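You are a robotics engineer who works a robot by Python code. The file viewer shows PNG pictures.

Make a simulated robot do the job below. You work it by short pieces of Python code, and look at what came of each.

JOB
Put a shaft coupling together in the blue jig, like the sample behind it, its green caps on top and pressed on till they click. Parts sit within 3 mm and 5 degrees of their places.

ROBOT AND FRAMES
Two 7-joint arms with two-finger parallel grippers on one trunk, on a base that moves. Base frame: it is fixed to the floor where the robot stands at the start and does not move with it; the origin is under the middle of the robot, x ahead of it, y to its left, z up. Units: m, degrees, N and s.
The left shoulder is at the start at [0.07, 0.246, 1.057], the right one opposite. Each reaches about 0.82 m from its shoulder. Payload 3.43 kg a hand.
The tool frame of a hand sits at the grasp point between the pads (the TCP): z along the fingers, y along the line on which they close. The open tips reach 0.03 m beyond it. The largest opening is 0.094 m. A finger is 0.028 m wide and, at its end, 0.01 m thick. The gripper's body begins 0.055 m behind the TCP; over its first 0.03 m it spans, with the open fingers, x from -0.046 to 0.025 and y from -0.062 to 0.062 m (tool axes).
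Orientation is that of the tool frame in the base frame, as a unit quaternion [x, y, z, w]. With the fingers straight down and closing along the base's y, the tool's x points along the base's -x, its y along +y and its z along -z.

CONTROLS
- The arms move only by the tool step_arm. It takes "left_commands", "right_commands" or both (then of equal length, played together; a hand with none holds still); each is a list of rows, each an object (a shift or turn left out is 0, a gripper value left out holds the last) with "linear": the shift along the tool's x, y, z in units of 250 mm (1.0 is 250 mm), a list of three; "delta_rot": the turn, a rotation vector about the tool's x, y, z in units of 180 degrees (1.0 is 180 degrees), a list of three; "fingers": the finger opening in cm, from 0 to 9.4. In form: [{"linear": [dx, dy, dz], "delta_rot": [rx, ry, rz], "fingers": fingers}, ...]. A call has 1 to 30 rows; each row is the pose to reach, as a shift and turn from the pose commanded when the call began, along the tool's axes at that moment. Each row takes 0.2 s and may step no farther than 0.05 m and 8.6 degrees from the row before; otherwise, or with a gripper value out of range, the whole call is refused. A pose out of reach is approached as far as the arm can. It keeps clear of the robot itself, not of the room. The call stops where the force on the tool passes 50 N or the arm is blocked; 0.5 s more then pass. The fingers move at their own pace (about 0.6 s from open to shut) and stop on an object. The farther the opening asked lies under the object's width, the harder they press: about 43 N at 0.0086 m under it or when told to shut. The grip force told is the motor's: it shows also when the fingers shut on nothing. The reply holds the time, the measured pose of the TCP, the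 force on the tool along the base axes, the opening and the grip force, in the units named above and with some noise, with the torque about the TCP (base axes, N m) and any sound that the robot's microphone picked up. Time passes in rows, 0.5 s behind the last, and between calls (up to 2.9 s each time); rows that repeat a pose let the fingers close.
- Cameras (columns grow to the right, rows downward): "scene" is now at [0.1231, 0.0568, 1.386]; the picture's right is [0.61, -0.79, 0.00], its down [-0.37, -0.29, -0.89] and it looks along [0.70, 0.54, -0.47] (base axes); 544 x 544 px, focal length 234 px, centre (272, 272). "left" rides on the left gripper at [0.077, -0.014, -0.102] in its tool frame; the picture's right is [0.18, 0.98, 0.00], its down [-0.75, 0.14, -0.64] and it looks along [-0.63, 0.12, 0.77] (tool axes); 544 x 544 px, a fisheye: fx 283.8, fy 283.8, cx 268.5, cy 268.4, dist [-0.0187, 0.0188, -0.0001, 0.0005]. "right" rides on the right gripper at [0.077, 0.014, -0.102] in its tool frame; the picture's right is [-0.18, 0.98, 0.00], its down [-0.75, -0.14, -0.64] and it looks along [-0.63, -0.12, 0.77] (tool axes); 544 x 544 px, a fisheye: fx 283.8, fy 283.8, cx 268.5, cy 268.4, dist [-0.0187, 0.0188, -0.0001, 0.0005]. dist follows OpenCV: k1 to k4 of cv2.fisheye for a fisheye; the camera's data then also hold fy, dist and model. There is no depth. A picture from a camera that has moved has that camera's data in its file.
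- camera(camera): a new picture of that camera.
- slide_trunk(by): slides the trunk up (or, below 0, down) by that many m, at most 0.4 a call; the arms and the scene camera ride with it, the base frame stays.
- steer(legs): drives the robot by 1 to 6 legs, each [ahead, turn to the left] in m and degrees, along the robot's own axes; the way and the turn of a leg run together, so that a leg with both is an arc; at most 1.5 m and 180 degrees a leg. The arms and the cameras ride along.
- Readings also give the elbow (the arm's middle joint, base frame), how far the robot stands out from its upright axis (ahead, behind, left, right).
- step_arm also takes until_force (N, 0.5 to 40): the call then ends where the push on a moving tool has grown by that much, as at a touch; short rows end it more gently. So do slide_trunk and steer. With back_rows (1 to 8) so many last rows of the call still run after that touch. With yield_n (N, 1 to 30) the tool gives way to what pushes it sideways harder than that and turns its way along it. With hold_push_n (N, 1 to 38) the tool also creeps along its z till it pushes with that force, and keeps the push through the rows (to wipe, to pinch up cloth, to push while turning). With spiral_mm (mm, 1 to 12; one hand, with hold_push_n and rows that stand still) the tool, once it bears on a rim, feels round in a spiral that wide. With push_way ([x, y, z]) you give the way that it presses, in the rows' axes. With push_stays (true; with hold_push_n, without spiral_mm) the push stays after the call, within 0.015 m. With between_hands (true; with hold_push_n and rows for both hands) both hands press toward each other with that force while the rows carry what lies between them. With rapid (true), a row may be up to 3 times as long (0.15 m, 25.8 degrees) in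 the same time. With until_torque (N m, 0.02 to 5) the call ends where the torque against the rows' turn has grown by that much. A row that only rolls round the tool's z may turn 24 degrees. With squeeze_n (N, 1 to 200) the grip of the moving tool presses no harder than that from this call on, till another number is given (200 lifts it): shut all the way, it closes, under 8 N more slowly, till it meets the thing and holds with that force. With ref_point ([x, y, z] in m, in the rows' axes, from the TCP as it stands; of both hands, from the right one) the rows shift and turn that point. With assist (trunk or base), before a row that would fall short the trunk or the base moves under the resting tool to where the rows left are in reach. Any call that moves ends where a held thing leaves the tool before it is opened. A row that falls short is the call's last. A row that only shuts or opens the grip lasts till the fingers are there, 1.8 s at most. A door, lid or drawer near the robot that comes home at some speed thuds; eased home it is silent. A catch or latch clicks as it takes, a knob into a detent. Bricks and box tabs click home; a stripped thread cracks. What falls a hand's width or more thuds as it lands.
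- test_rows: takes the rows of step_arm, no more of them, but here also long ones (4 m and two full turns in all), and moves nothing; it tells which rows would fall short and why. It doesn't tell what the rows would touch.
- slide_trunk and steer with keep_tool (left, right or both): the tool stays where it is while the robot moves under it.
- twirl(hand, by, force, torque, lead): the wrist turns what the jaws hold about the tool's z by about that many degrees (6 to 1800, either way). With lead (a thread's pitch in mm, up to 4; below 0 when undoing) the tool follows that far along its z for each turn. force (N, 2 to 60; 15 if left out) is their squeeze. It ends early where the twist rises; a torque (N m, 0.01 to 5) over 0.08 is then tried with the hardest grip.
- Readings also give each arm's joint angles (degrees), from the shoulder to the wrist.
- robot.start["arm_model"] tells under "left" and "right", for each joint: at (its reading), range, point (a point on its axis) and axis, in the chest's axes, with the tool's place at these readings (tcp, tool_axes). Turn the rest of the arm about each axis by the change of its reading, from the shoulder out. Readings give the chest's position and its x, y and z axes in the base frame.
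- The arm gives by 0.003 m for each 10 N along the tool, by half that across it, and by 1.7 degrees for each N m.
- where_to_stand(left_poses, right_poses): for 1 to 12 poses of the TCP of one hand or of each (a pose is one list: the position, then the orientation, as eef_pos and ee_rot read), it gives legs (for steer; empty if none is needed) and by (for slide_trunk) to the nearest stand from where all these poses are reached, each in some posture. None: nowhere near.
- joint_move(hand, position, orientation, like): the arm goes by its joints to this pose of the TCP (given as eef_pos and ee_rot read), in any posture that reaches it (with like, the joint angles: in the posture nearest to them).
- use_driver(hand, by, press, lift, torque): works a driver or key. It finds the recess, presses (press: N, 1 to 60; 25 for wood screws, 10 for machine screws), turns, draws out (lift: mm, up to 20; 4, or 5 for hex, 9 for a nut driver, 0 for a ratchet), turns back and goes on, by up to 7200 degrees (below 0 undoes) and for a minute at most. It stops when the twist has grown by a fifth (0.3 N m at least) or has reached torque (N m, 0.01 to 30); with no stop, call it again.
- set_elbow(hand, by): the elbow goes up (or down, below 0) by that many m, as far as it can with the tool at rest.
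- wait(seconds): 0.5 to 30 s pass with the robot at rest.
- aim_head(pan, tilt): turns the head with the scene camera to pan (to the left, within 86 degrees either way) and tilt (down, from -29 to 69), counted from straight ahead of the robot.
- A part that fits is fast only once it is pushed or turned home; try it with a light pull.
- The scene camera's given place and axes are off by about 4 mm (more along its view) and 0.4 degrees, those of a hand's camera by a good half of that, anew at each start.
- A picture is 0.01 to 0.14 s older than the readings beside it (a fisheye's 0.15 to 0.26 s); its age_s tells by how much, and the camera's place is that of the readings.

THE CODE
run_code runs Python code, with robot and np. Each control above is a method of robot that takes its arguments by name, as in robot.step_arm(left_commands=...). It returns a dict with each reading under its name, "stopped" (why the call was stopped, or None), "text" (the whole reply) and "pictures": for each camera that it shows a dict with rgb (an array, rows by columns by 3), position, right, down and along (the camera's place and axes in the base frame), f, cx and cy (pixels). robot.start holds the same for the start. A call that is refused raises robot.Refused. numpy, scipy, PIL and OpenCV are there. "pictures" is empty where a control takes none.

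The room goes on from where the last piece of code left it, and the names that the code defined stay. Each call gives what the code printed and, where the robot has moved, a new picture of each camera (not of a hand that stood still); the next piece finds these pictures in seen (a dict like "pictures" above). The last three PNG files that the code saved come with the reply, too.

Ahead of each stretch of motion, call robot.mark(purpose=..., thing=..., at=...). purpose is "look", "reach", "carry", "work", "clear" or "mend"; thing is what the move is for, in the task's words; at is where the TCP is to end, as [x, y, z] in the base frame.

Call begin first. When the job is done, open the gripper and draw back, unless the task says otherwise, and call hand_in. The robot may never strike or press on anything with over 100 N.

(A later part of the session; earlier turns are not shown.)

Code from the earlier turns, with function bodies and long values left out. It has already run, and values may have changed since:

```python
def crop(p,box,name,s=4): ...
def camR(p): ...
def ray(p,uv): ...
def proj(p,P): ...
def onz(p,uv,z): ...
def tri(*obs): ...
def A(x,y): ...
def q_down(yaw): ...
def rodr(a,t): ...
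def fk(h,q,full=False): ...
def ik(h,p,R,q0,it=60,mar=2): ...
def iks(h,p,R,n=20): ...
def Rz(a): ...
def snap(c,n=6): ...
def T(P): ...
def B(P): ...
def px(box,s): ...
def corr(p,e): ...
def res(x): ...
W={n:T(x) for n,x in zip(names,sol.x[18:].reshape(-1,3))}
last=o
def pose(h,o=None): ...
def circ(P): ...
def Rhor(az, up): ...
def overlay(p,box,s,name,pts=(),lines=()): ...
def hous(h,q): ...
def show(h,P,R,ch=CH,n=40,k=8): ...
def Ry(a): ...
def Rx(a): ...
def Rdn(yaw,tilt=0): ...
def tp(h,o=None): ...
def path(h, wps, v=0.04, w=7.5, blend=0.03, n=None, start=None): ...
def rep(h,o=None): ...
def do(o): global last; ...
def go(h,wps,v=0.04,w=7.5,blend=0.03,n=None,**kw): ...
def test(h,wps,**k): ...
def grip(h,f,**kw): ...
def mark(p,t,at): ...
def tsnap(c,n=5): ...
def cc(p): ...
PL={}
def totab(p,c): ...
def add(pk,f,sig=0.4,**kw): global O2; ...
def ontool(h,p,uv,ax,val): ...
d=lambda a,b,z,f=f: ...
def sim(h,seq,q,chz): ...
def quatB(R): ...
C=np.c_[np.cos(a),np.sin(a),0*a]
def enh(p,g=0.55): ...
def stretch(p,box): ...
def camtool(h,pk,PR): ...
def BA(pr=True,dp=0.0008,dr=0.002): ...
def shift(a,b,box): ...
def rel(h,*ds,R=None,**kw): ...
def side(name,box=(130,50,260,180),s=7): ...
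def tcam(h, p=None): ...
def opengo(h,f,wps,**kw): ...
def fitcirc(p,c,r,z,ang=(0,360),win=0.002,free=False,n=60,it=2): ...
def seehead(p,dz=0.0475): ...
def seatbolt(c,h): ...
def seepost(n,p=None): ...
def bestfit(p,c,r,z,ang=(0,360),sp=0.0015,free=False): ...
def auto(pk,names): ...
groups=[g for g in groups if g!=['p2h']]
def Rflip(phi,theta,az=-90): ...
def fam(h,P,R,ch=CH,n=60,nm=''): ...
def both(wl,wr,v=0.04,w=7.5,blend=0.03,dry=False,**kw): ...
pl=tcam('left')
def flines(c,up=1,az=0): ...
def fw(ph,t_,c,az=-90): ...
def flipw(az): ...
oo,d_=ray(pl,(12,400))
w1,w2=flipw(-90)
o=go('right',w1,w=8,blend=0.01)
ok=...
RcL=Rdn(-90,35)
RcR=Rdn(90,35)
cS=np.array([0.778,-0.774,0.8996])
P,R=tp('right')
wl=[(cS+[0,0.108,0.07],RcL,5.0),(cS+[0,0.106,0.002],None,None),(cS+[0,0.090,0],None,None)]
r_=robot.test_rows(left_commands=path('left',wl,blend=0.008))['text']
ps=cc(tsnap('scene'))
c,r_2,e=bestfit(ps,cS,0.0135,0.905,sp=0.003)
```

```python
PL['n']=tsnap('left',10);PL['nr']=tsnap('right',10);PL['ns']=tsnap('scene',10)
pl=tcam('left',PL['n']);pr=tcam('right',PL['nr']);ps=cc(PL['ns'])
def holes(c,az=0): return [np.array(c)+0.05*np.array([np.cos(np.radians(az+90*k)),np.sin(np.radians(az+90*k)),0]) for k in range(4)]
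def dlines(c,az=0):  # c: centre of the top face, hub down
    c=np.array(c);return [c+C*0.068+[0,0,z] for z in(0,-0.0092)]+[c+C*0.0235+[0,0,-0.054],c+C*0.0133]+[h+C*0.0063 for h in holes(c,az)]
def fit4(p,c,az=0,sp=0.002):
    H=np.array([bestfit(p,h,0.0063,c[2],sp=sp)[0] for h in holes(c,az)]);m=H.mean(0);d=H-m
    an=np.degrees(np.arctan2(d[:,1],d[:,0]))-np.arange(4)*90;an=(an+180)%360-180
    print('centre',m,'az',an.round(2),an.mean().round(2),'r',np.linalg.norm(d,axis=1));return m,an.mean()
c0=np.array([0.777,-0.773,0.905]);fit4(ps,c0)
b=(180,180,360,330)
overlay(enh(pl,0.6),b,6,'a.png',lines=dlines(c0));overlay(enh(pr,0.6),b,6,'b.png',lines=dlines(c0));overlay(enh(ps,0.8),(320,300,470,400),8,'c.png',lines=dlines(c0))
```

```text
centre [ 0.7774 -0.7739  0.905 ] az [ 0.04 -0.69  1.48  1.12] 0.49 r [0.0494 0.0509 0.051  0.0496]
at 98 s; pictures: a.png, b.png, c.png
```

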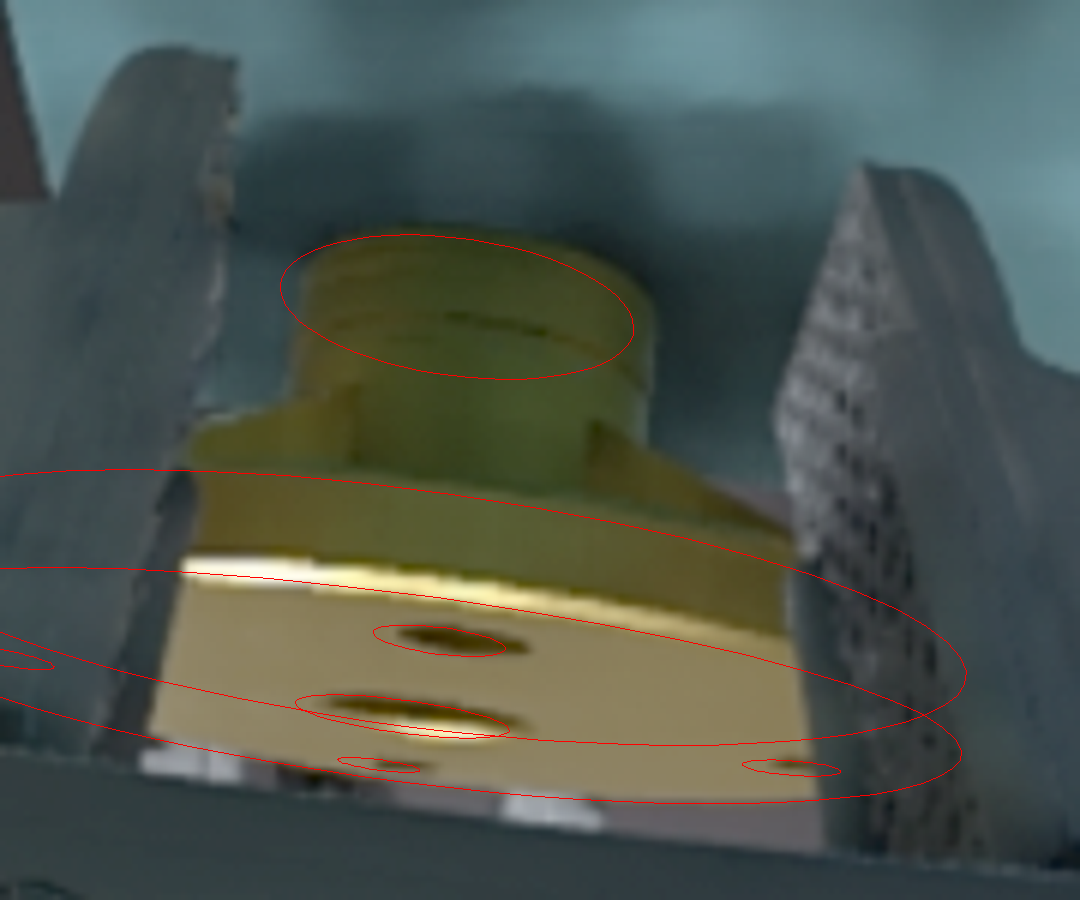

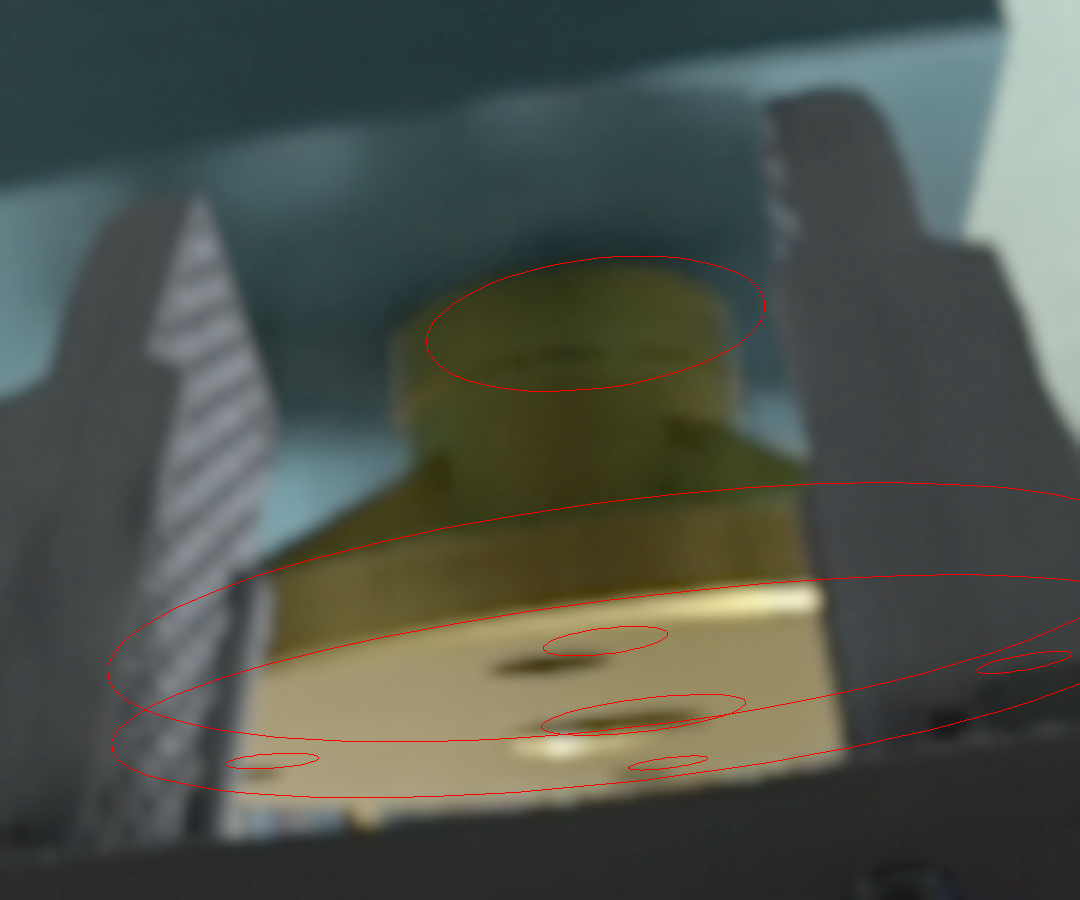

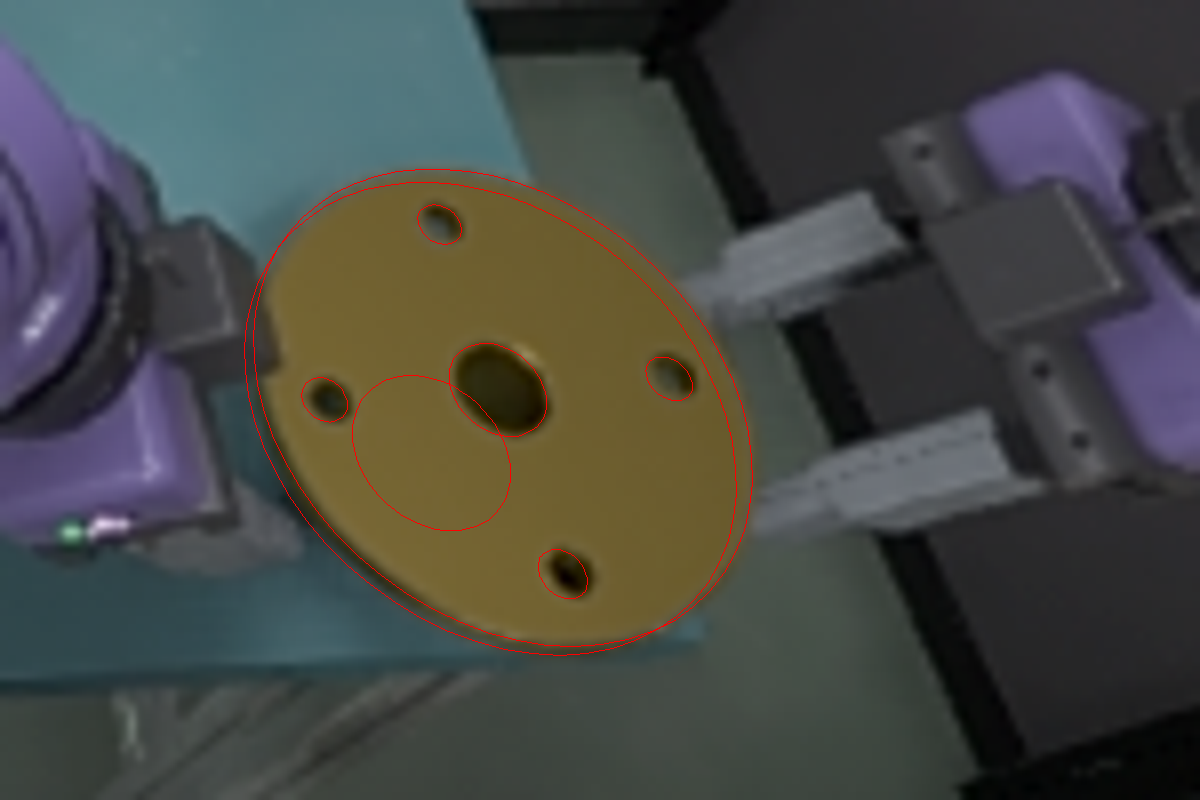

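```python
def relb(dl,dr,**kw):
    Pl,_=tp('left');Pr,_=tp('right')
    return both([(Pl+np.array(d),None,None) for d in dl],[(Pr+np.array(d),None,None) for d in dr],**kw)
o=relb([(0.0006,-0.003,0.0004),(0.0006,-0.0095,0.0004)],[(0.0015,0.004,0.003),(0.0015,0.0105,0.003)],v=0.003,blend=0.001)
```

```text
left p [ 0.7782 -0.6929  0.8993] z [-0.005 -0.569 -0.823] y [ 1.    -0.005 -0.003] F [-2.5 11.5 -3.7] M [ 0.12 -0.   -0.14] w 0.0513 2.2 q [100.8, 1.2, 69.6, 109.6, -90.7, -40.4, 35.5] chz 1.138 None ["left joints allow a turn about the tool's z of: [210.0, -130.0]", "right joints allow a turn about the tool's z of: [300.0, -160.0]"]
right p [ 0.779  -0.8581  0.9004] z [ 0.001  0.566 -0.824] y [-1.    -0.003 -0.004] F [ 1.9 -9.4 -3.3] M [-0.12 -0.01 -0.08] w 0.0496 1.8 q [98.3, 115.5, 68.7, 128.8, -40.9, -88.7, -56.7] chz 1.138 None ["left joints allow a turn about the tool's z of: [210.0, -130.0]", "right joints allow a turn about the tool's z of: [300.0, -160.0]"]
at 100 s; pictures: scene, right, left
```

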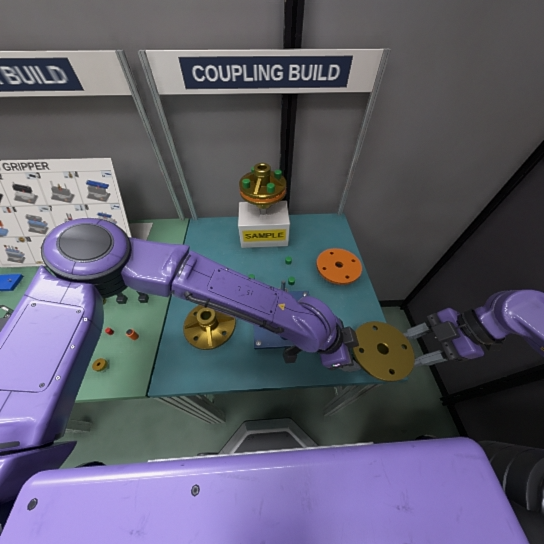

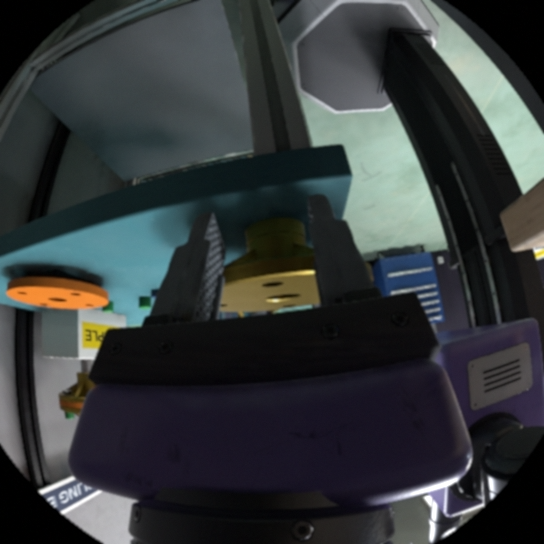

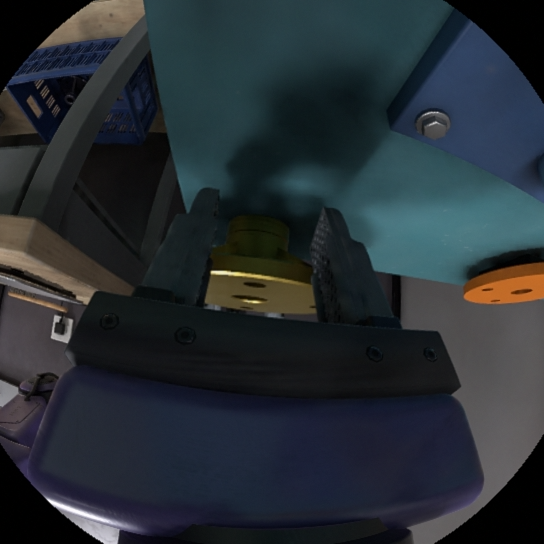

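```python
def relb(dl,dr,v=0.02,blend=0.02,dry=False,**kw):
    def mk(h,ds,R,n=None): return path(h,[(np.array(d,float),None,None) for d in ds],v,7,blend,n,start=(np.zeros(3),R))
    n=max(len(mk('left',dl,RcL)),len(mk('right',dr,RcR)))
    a=dict(left_commands=mk('left',dl,RcL,n),right_commands=mk('right',dr,RcR,n))
    if dry:
        t=robot.test_rows(**a)['text'];print(n,t);return 'every row' in t and 'short' not in t
    o=do(robot.step_arm(**a,**kw));rep('left');rep('right');return o
mark('carry','flange',(0.8915,-0.644,0.912))
o=relb([(-0.0003,-0.0015,0.001),(-0.0003,-0.0015,0.013)],[(0.0003,0.0015,0.001),(0.0003,0.0015,0.013)],v=0.005,blend=0.001)
d=[(0,0,0.098),(0.1125,0.214,0.098),(0.1125,0.214,0.053)]
relb(d,d,dry=True,blend=0.03)
```

```text
left p [ 0.7795 -0.6937  0.9084] z [-0.006 -0.561 -0.828] y [ 1.    -0.006 -0.002] F [ 0.2 14.7 -8.6] M [ 0.22 -0.02 -0.1 ] w 0.0515 2.1 q [102.2, 1.2, 70.5, 109.8, -88.0, -41.3, 34.9] chz 1.1375 None ["left joints allow a turn about the tool's z of: [200.0, -170.0]", "right joints allow a turn about the tool's z of: [300.0, -170.0]"]
right p [ 0.7804 -0.8578  0.9122] z [ 0.001  0.561 -0.828] y [-1.    -0.004 -0.004] F [  1.2 -15.3  -9.2] M [-0.24 -0.01 -0.05] w 0.0496 1.1 q [98.3, 115.8, 70.9, 129.5, -39.5, -90.7, -54.7] chz 1.1375 None ["left joints allow a turn about the tool's z of: [200.0, -170.0]", "right joints allow a turn about the tool's z of: [300.0, -170.0]"]
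22 every row is in reach
at 101 s; pictures: scene, right, left
```

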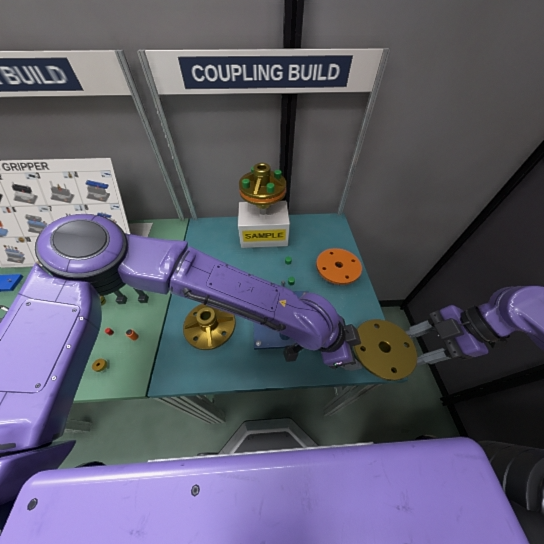

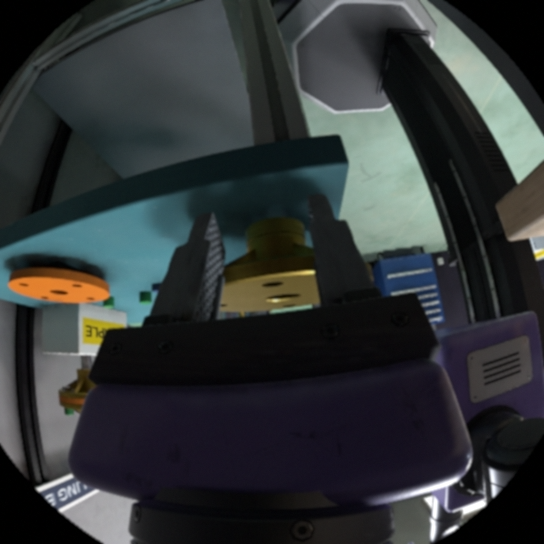

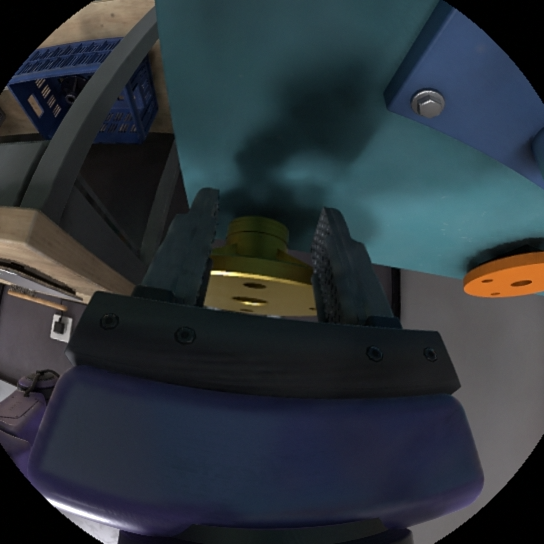

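```python
d=np.array([(0,0,0.06),(0.012,0.025,0.103),(0.104,0.199,0.103),(0.1118,0.2145,0.095),(0.1118,0.2145,0.056)])
o=relb(d+[0,-0.0005,0.001],d+[0,0.0005,-0.001],v=0.017,blend=0.02)
```

```text
left p [ 0.8918 -0.4776  0.9658] z [-0.008 -0.562 -0.827] y [ 1.    -0.009 -0.004] F [-1.9 18.2 -8.3] M [ 0.22  0.01 -0.18] w 0.0519 3.5 q [98.1, 47.3, 79.3, 120.4, -58.4, -59.7, -7.4] chz 1.1375 None ["left joints allow a turn about the tool's z of: [180.0, -280.0]", "right joints allow a turn about the tool's z of: [290.0, -160.0]"]
right p [ 0.8927 -0.6409  0.9656] z [-0.001  0.555 -0.832] y [-1.    -0.002 -0.   ] F [  2.  -18.2  -9.2] M [-0.27 -0.07 -0.06] w 0.0502 3.3 q [96.6, 69.1, 80.6, 125.3, -49.8, -68.9, -21.7] chz 1.1375 None ["left joints allow a turn about the tool's z of: [180.0, -280.0]", "right joints allow a turn about the tool's z of: [290.0, -160.0]"]
at 106 s; pictures: scene, right, left
```

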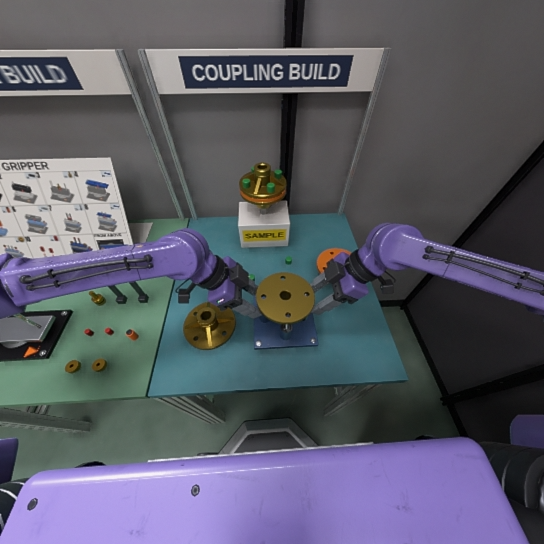

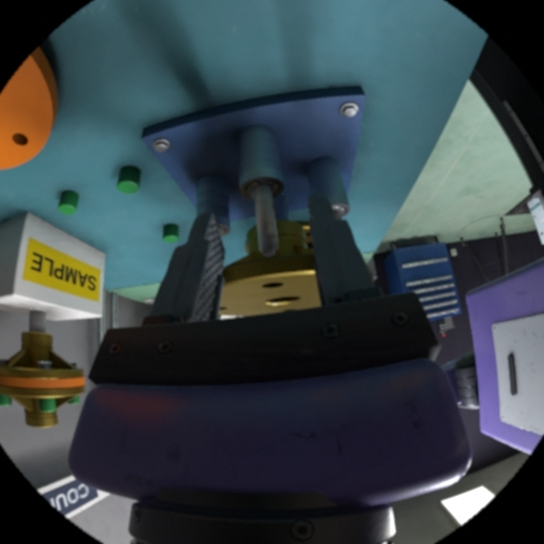

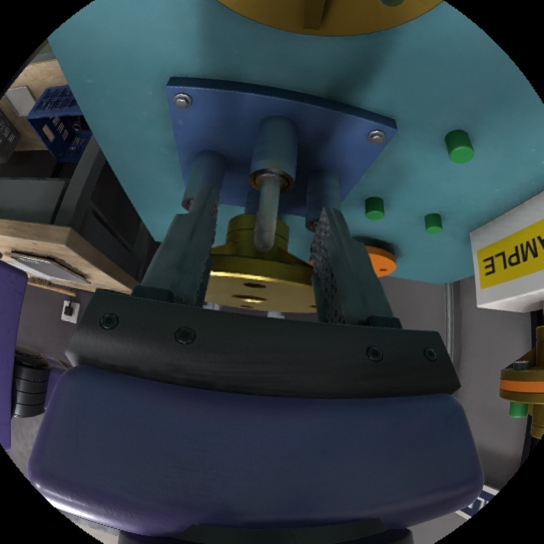

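```python
PL['o']=tsnap('left',10);PL['or']=tsnap('right',10);PL['os']=tsnap('scene',10)
pl=tcam('left',PL['o']);pr=tcam('right',PL['or']);ps=cc(PL['os'])
J=np.mean([W[k] for k in groups[0]],0);J[2]=0.907;print(J)
c0=(tp('left')[0]+tp('right')[0])/2+[0,0,0.005];print(c0);fit4(ps,c0)
def plines(): return [h+C*0.0033+[0,0,0.044] for h in holes(J)]+[h+C*0.0148 for h in holes(J)]
b=(180,130,360,330)
overlay(enh(pl,0.6),b,6,'a.png',lines=dlines(c0)+plines());overlay(enh(pr,0.6),b,6,'b.png',lines=dlines(c0)+plines());overlay(enh(ps,0.8),(220,250,350,360),9,'c.png',lines=dlines(c0)[4:]+dlines(c0)[:1],pts=[W['sFL'],W['sFR']])
```

```text
[ 0.8913 -0.5608  0.907 ]
[ 0.8922 -0.5593  0.9707]
centre [ 0.891  -0.5592  0.9707] az [-0.36  0.26  0.25  1.64] 0.45 r [0.05   0.05   0.0512 0.0495]
at 106 s; pictures: a.png, b.png, c.png
```

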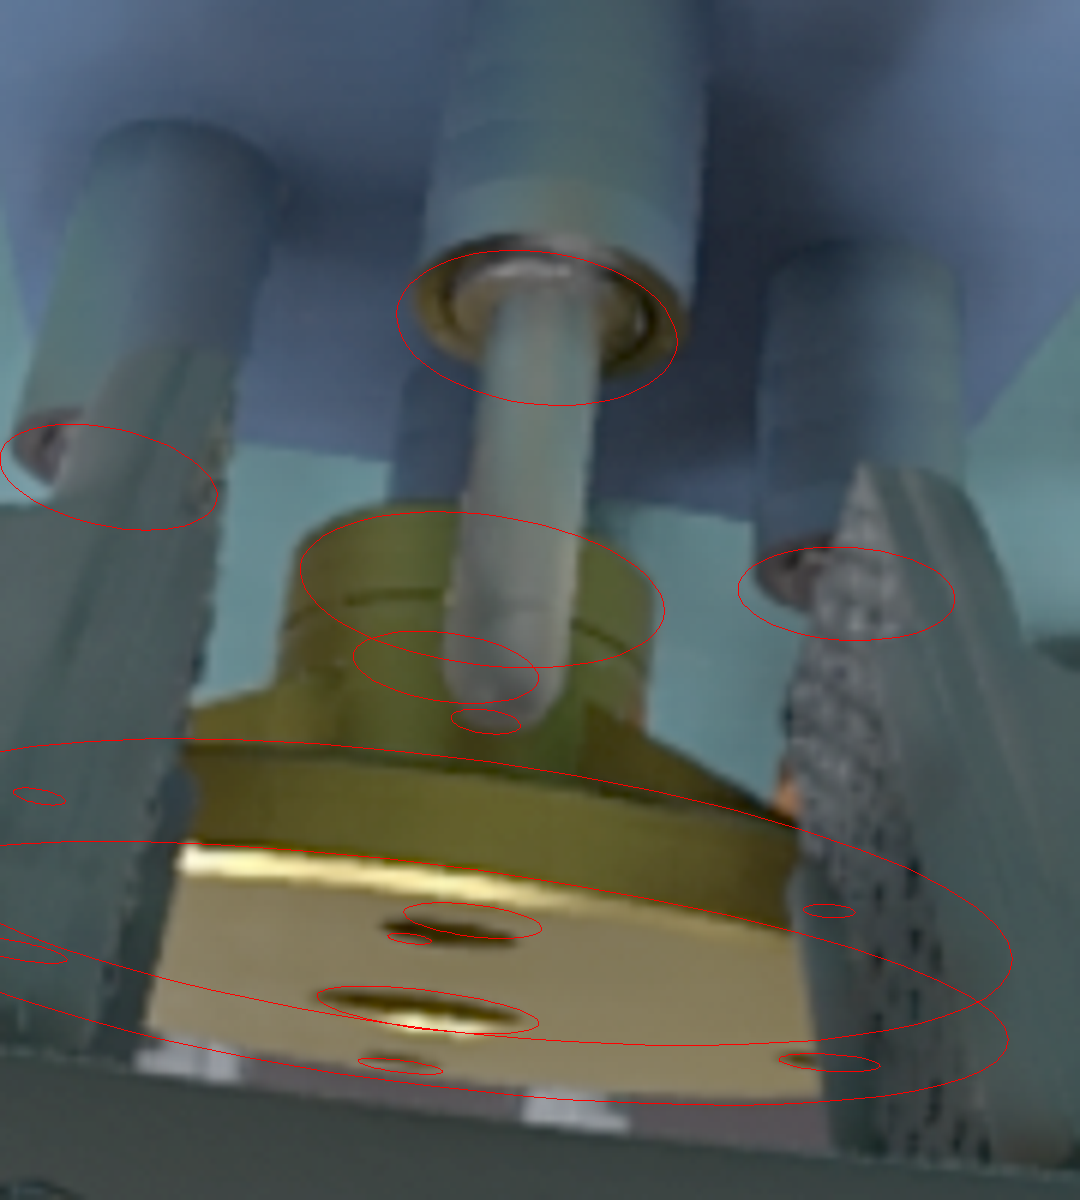

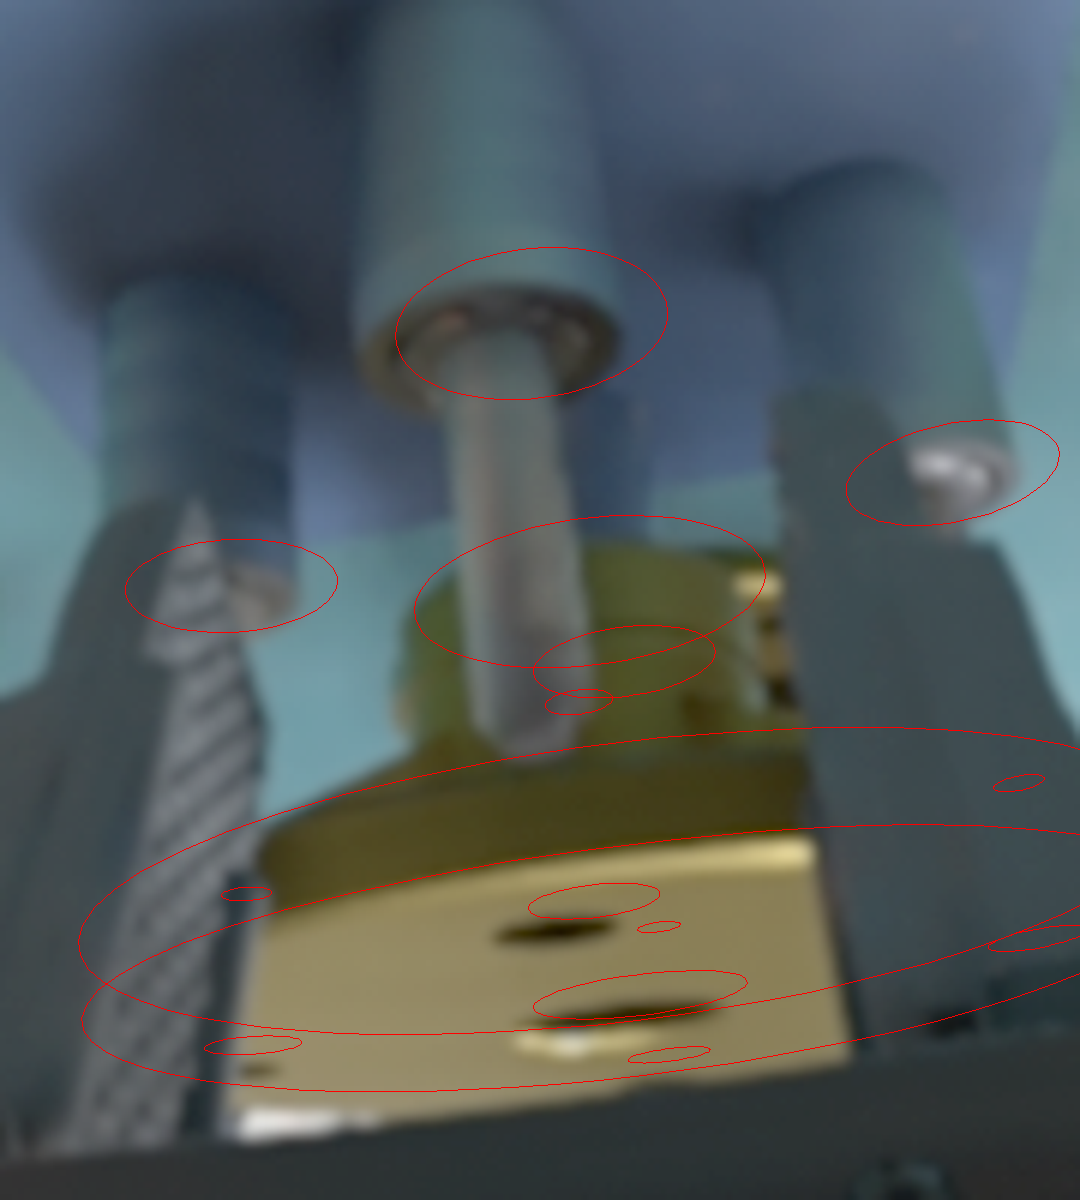

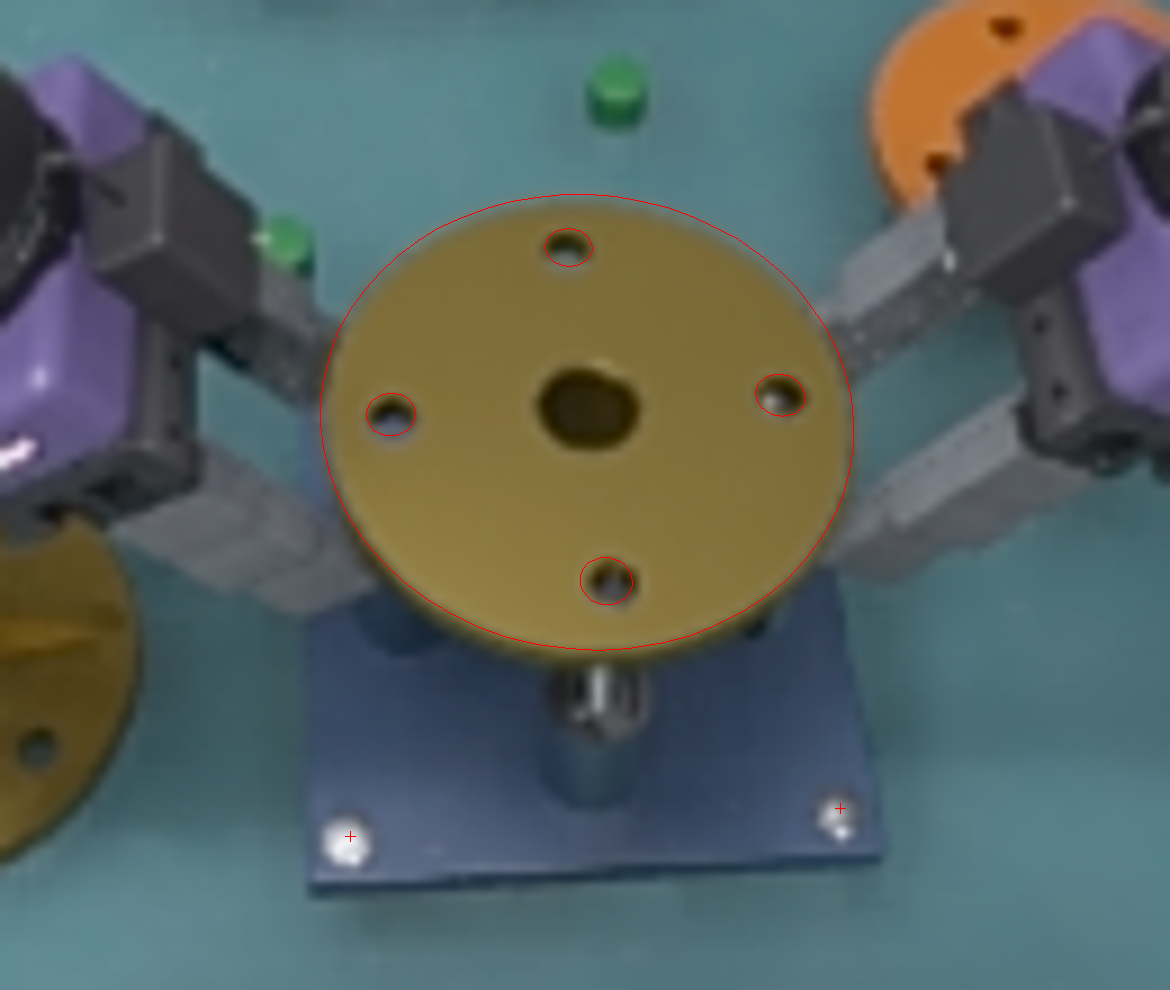

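```python
crop(enh(pl,0.7),(160,70,480,250),'a.png',5);crop(enh(pr,0.7),(50,75,370,255),'b.png',5)
```

```text
at 106 s; pictures: a.png, b.png
```

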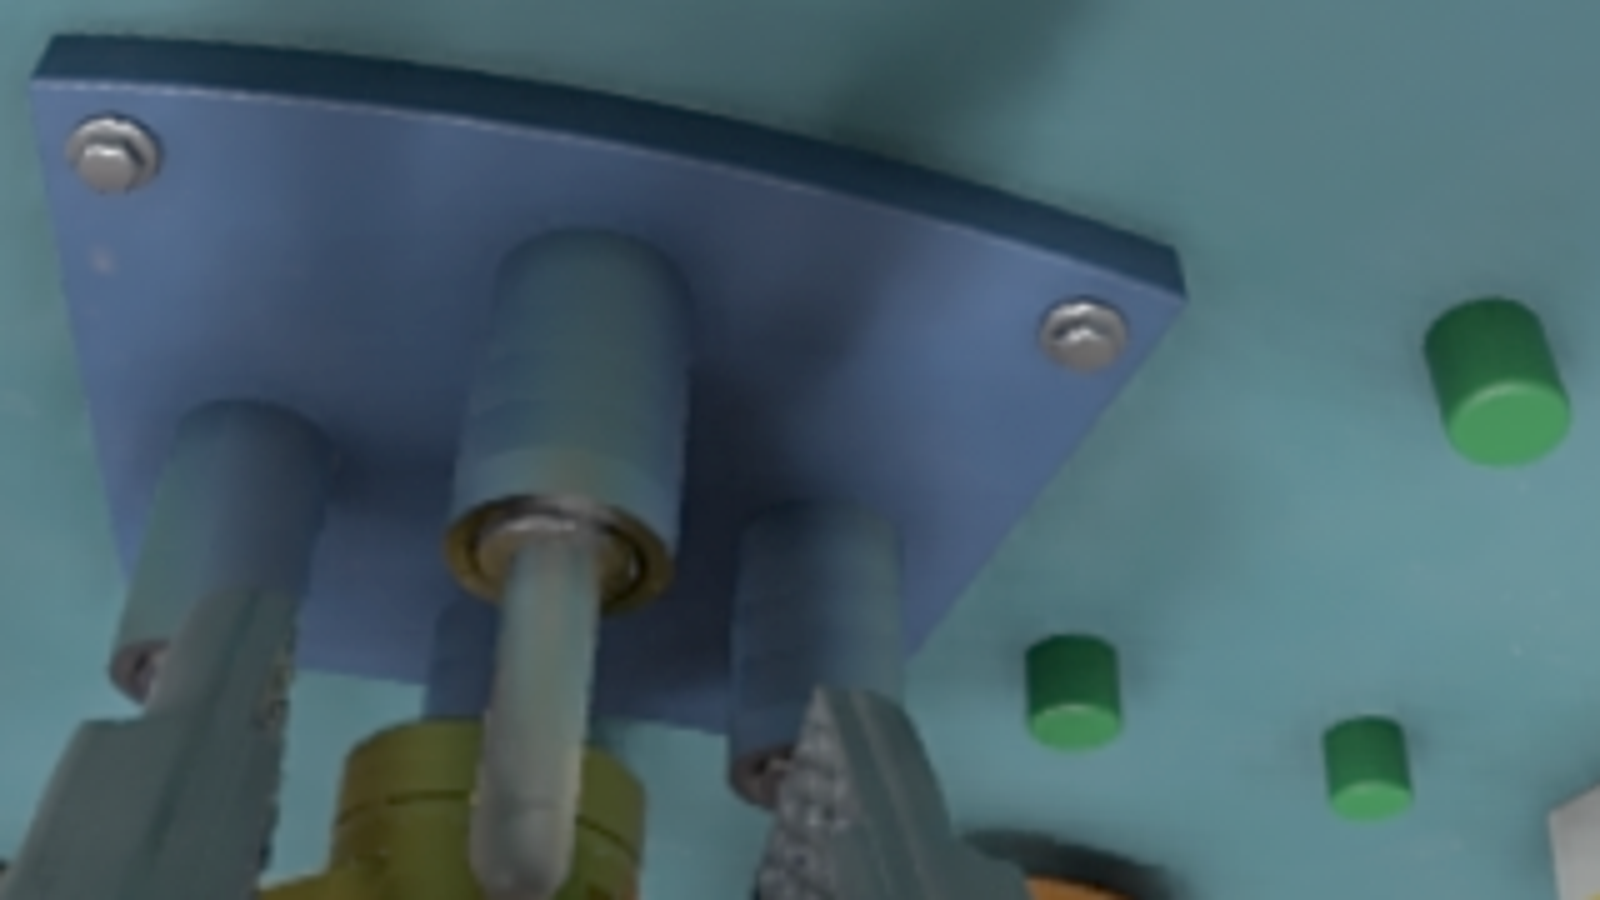

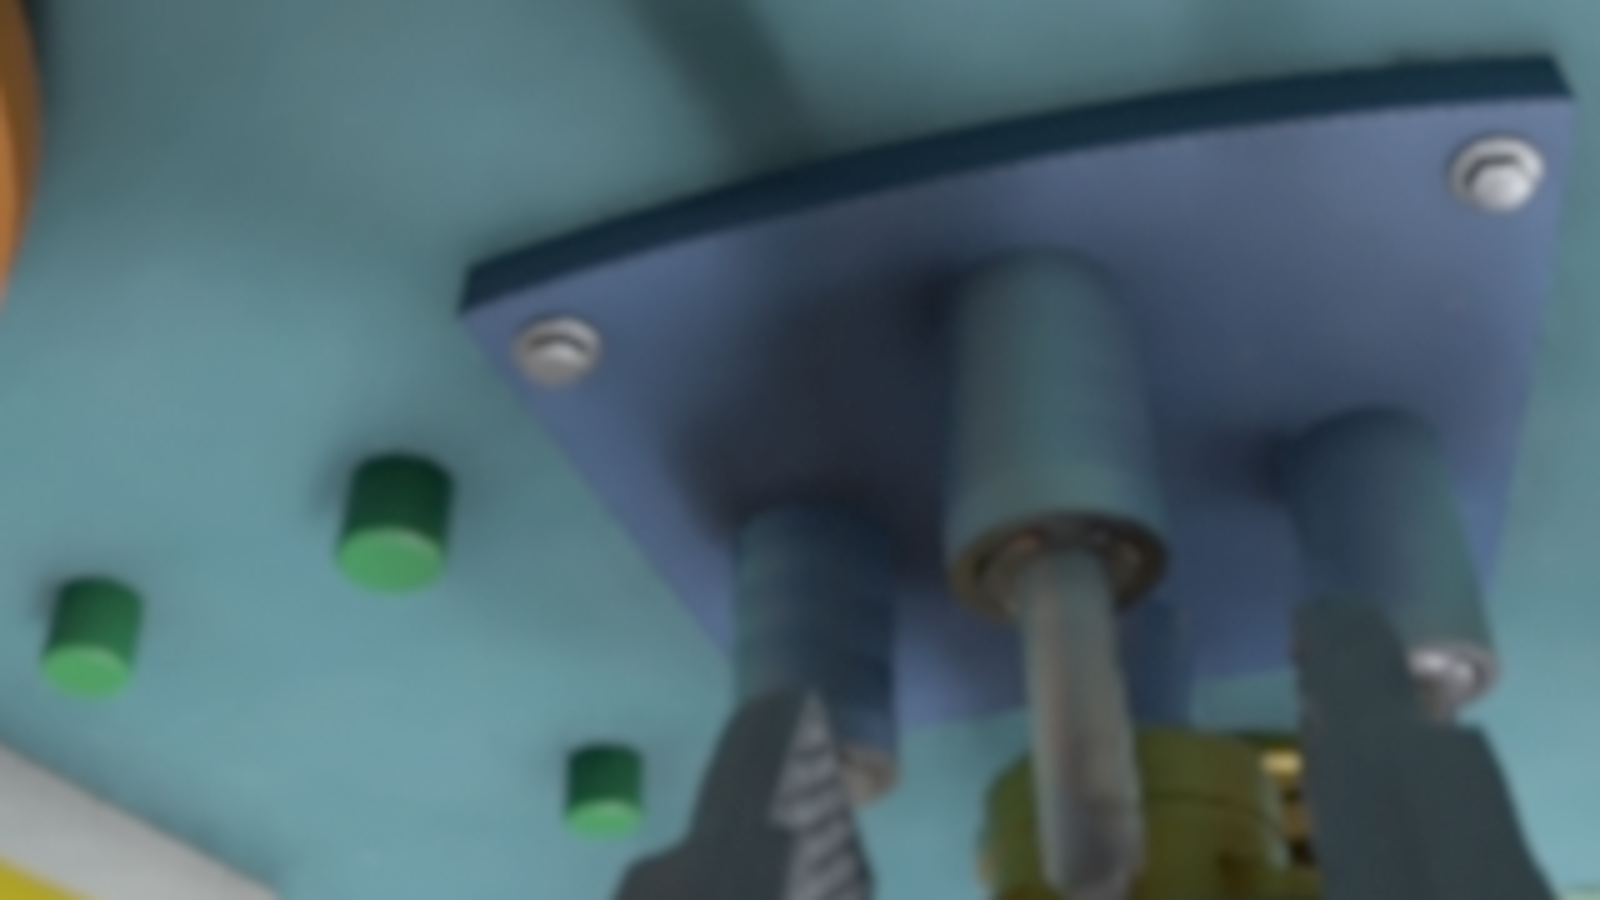

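```python
add('o',px((160,70),5),sFL=(107,170),sBL=(1087,350),postL=(560,555),c2=(1507,424),c3=(1075,727),c4=(1370,801))
add('or',px((50,75),5),sFR=(1500,187),sBR=(554,366),postR=(1058,568),c3=(391,562),c4=(87,672),c2=(603,818))
f=px((180,130),6)
add('o',f,fL=(450,932),fR=(388,1057),fC=(420,1009));add('or',f,fR=(556,931),fC=(622,1020))
f=px((220,250),9)
add('os',f,0.25,sFL=(346,843),sFR=(838,820),c4=(618,82),fL=(391,416),fR=(780,397),fC=(589,408))
BA(dp=0.001)
for k in('fL','fR','fC'): print(k,W[k])
print(W['postL']-W['fL'],W['postR']-W['fR'])
```

```text
cost 143.28497891517785 202
[[ 0.0023  0.0008  0.0049 -0.005   0.0011 -0.0075]
 [ 0.0002 -0.001   0.0056 -0.0007 -0.0039  0.0012]
 [ 0.0033 -0.0006 -0.0045 -0.0001  0.0047  0.0017]]
1left [ 0.8 -0.3  0.2  2.3  0.9  0.9]; 1right [-1.   0.   0.3 -0.1  1.2 -1.1]; 1scene [-0.2  0.1 -0.8 -1.1 -0.1 -0.8]; c [ 0.7 -0.6 -0.1  0.6  0.   2.2]; d [ 1.8  0.3  1.2 -0.4  0.6  0.3]; e [ 1.7 -1.6  1.5 -0.2  1.4  2.7]; f [-0.2 -0.2  1.5  1.   0.6 -1.2]; g [-0.2  2.5 -2.9 -0.9  0.5 -1.8]; h [-0.1  1.2 -0.3 -0.4  0.5  2.4]; i [-1.2 -0.4 -0.2 -0.4  0.1 -1.7]; j [-0.4  0.5 -1.1 -0.6 -2.3 -1.4]; k [ 0.1 -1.  -0.7  0.2 -0.   0.3]; l [ 0.3 -0.8  0.9 -1.5 -2.4 -1. ]; m [-0.5  0.3  0.1 -0.  -1.1 -0.2]; o [-0.1  0.8  0.   0.   0.1 -0.1]; or [-1.4  0.4 -0.8 -0.4 -1.   1.6]; os [ 0.4 -0.   1.1  0.4  0.3 -0.2]; 
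postF[ 0.8422 -0.5601  0.9062] postL[ 0.8925 -0.5101  0.906 ] postR[ 0.8922 -0.6105  0.9061] postB[ 0.9423 -0.5606  0.9061]
sFL[ 0.8241 -0.4923  0.8633] sFR[ 0.8234 -0.6276  0.8633] sBL[ 0.9601 -0.4923  0.8634] sBR[ 0.9597 -0.6288  0.8633]
hubL[ 0.8863 -0.3645  0.903 ] hubR[ 0.8155 -0.7488  0.903 ]
hL1[ 0.8461 -0.3344  0.8587] hL2[ 0.8562 -0.4044  0.8586] hL3[ 0.9261 -0.3948  0.8585] hR1[ 0.8629 -0.732   0.8586] hR2[ 0.799  -0.7019  0.8586] hR3[ 0.7689 -0.7659  0.8586]
dC[ 1.0512 -0.747   0.8739] d1[ 1.0026 -0.7588  0.8739] d2[ 1.0635 -0.7944  0.8738] d3[ 1.038  -0.6977  0.8739]
c1[ 1.049  -0.3382  0.8633] c2[ 1.0269 -0.4752  0.8634] c3[ 1.0102 -0.5956  0.8635] c4[ 1.0912 -0.5949  0.8634]
p1t[ 1.0801 -0.2833  0.8985] p2t[ 1.025  -0.2843  0.8984] p3t[ 1.0931 -0.4585  0.8984] p4t[ 1.0565 -0.544   0.8984]
bBL[ 1.165  -0.4426  0.849 ] bBR[ 1.1635 -0.5998  0.849 ]
  bad 1right sBL [0.4181 1.0362]
  bad 1right c1 [-0.6408  1.067 ]
  bad 1left sFL [-1.0525  0.1863]
  bad o fR [ 1.7597 -0.0227]
fL [ 0.8904 -0.5099  0.9729]
fR [ 0.8918 -0.6095  0.9704]
fC [ 0.8911 -0.5602  0.9713]
[ 0.0021 -0.0001 -0.0669] [ 0.0004 -0.001  -0.0643]
at 106 s; pictures: none, as the robot has not moved
```

```python
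def rigid(steps,v=0.005,blend=0.001,**kw):
    global RcL,RcR
    c=(tp('left')[0]+tp('right')[0])/2
    def mk(h,R,n=None):
        p=tp(h)[0];return path(h,[(c+Rd@(p-c)+np.array(d),Rd@R,None) for d,Rd in steps],v,1.0,blend,n,start=(p,R))
    n=max(len(mk('left',RcL)),len(mk('right',RcR)))
    o=do(robot.step_arm(left_commands=mk('left',RcL,n),right_commands=mk('right',RcR,n),**kw));rep('left');rep('right')
    RcL=steps[-1][1]@RcL;RcR=steps[-1][1]@RcR;return o
Rd=Rz(-1.2)@Rx(-1.2)
o=rigid([((0.001,-0.0006,-0.004),Rd),((0.001,-0.0006,-0.058),Rd)],until_force=7)
```

```text
left p [ 0.895  -0.4807  0.9083] z [-0.017 -0.589 -0.808] y [ 1.    -0.025 -0.002] F [-1.7  2.7 -2.5] M [ 0.01 -0.04  0.01] w 0.0511 1.0 q [90.9, 46.0, 76.4, 117.9, -65.7, -52.3, -13.3] chz 1.1357 stopped in row 15 (left hand): the force on the tool changed by as much as was asked; the commanded pose now lies on the row's line, as far along as the tool got ["left joints allow a turn about the tool's z of: [160.0, -290.0]", "right joints allow a turn about the tool's z of: [300.0, -150.0]", "stopped in row 15 (left hand): the force on the tool changed by as much as was asked; the commanded pose now lies on the row's line, as far along as the tool got"]
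right p [ 0.8917 -0.6405  0.9117] z [ 0.012  0.545 -0.838] y [-1.     0.027  0.003] F [ 0.7 -2.4 -1.1] M [-0.04  0.05 -0.09] w 0.0496 1.0 q [90.1, 68.1, 78.3, 124.6, -59.1, -62.2, -23.0] chz 1.1357 stopped in row 15 (left hand): the force on the tool changed by as much as was asked; the commanded pose now lies on the row's line, as far along as the tool got ["left joints allow a turn about the tool's z of: [160.0, -290.0]", "right joints allow a turn about the tool's z of: [300.0, -150.0]", "stopped in row 15 (left hand): the force on the tool changed by as much as was asked; the commanded pose now lies on the row's line, as far along as the tool got"]
at 110 s; pictures: scene, right, left
```

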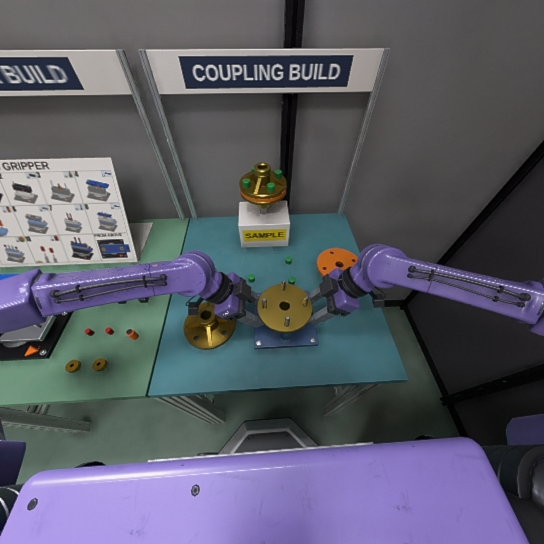

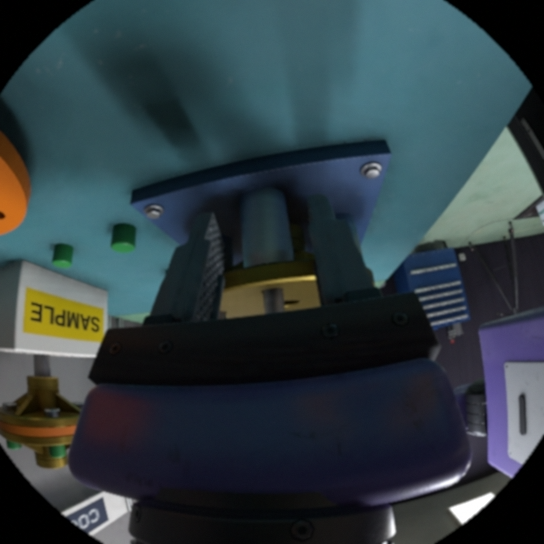

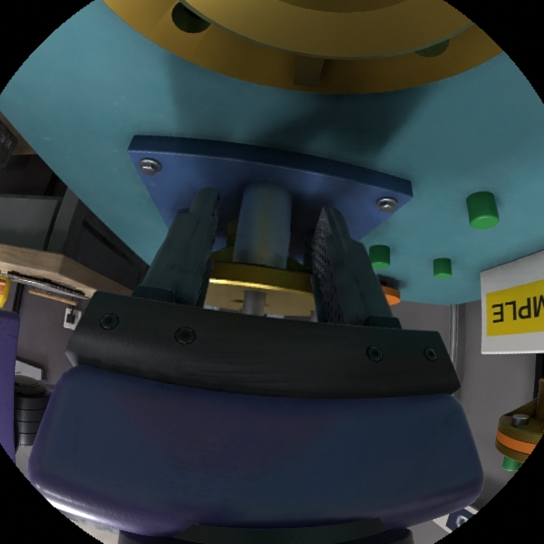

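```python
Pl,_=tp('left');Pr,_=tp('right');cD=np.array([1.051,-0.7465,0.869]);azD=-103
eD=np.array([np.cos(np.radians(azD)),np.sin(np.radians(azD)),0]);RDk=Rflip(0,5,azD);t=cD+0.122*eD+[0,0,0.010]
wl=[(Pl+[0,0.022,0.006],None,None),(Pl+[0,0.04,0.06],None,None),((0.89,-0.41,1.03),Rdn(-10),6.8)]
wr=[(Pr+[0,-0.022,0.006],None,None),(Pr+[0.005,-0.055,0.03],None,None),((0.96,-0.81,0.96),Rflip(-45,30,-97),3.5),(t+0.01*eD+[0,0,0.03],RDk,2.4),(t,None,None)]
if both(wl,wr,dry=True,blend=0.012):
    mark('reach','orange disc',cD+0.078*eD);both(wl,wr,blend=0.012);print(T(last['right_elbow']))
```

```text
every row is in reach
left p [ 0.8884 -0.4121  1.0311] z [ 0.004 -0.005 -1.   ] y [ 0.168  0.986 -0.004] F [-0.2  0.6 -0.6] M [0.02 0.   0.  ] w 0.0659 0.1 q [132.9, 33.4, 60.5, 116.1, -33.6, -87.3, 84.5] chz 1.1374 None ["left joints allow a turn about the tool's z of: [310.0, -140.0]", "right joints allow a turn about the tool's z of: [180.0, -180.0]"]
right p [ 1.0233 -0.867   0.8821] z [ 0.221  0.972 -0.086] y [0.017 0.084 0.996] F [ 1.1 -0.4  0.5] M [-0.   -0.01 -0.02] w 0.0243 0.1 q [69.6, 61.1, 75.3, 55.9, 40.2, -99.0, -1.9] chz 1.1374 None ["left joints allow a turn about the tool's z of: [310.0, -140.0]", "right joints allow a turn about the tool's z of: [180.0, -180.0]"]
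[ 0.6981 -0.9881  1.07  ]
at 114 s; pictures: scene, right, left
```

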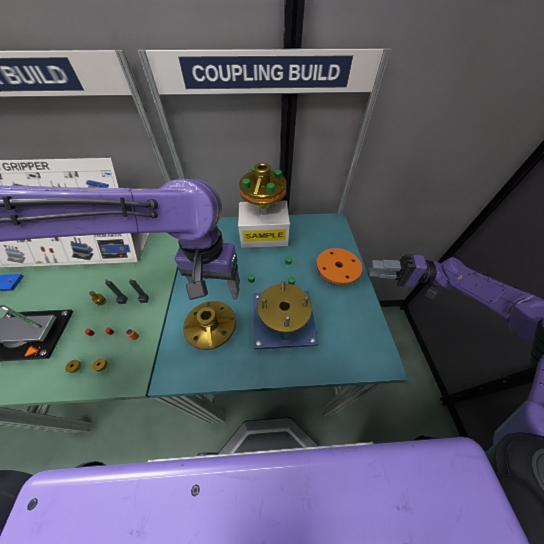

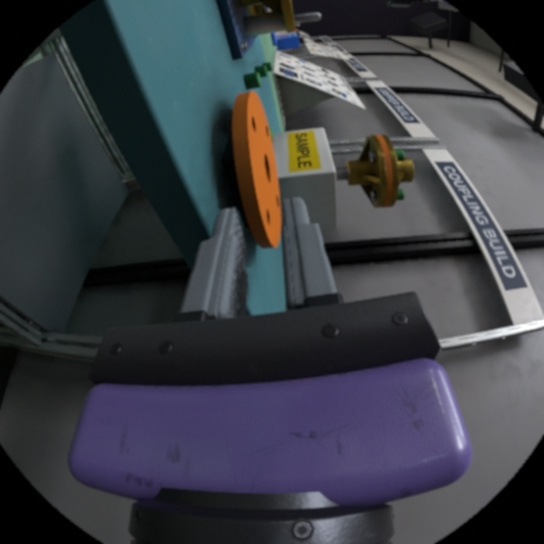

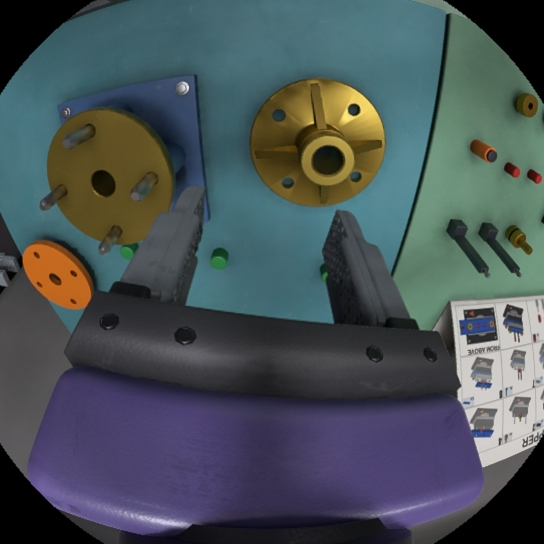

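```python
PL['p']=tsnap('left',10);PL['pr']=tsnap('right',12);PL['ps']=tsnap('scene',10)
pl=tcam('left',PL['p']);pr=tcam('right',PL['pr']);ps=cc(PL['ps'])
b=(170,80,350,320);overlay(enh(pr,0.7),b,5,'a.png',lines=[[1.051,-0.7465,z]+C*0.068 for z in(0.8739,0.8635)]+[[[u_,-0.835,0.849] for u_ in np.linspace(0.9,1.2,20)]]);crop(enh(pr,0.55),b,'b.png',5)
crop(enh(pl,0.8),(0,40,240,260),'c.png',5)
```

```text
at 114 s; pictures: a.png, b.png, c.png
```

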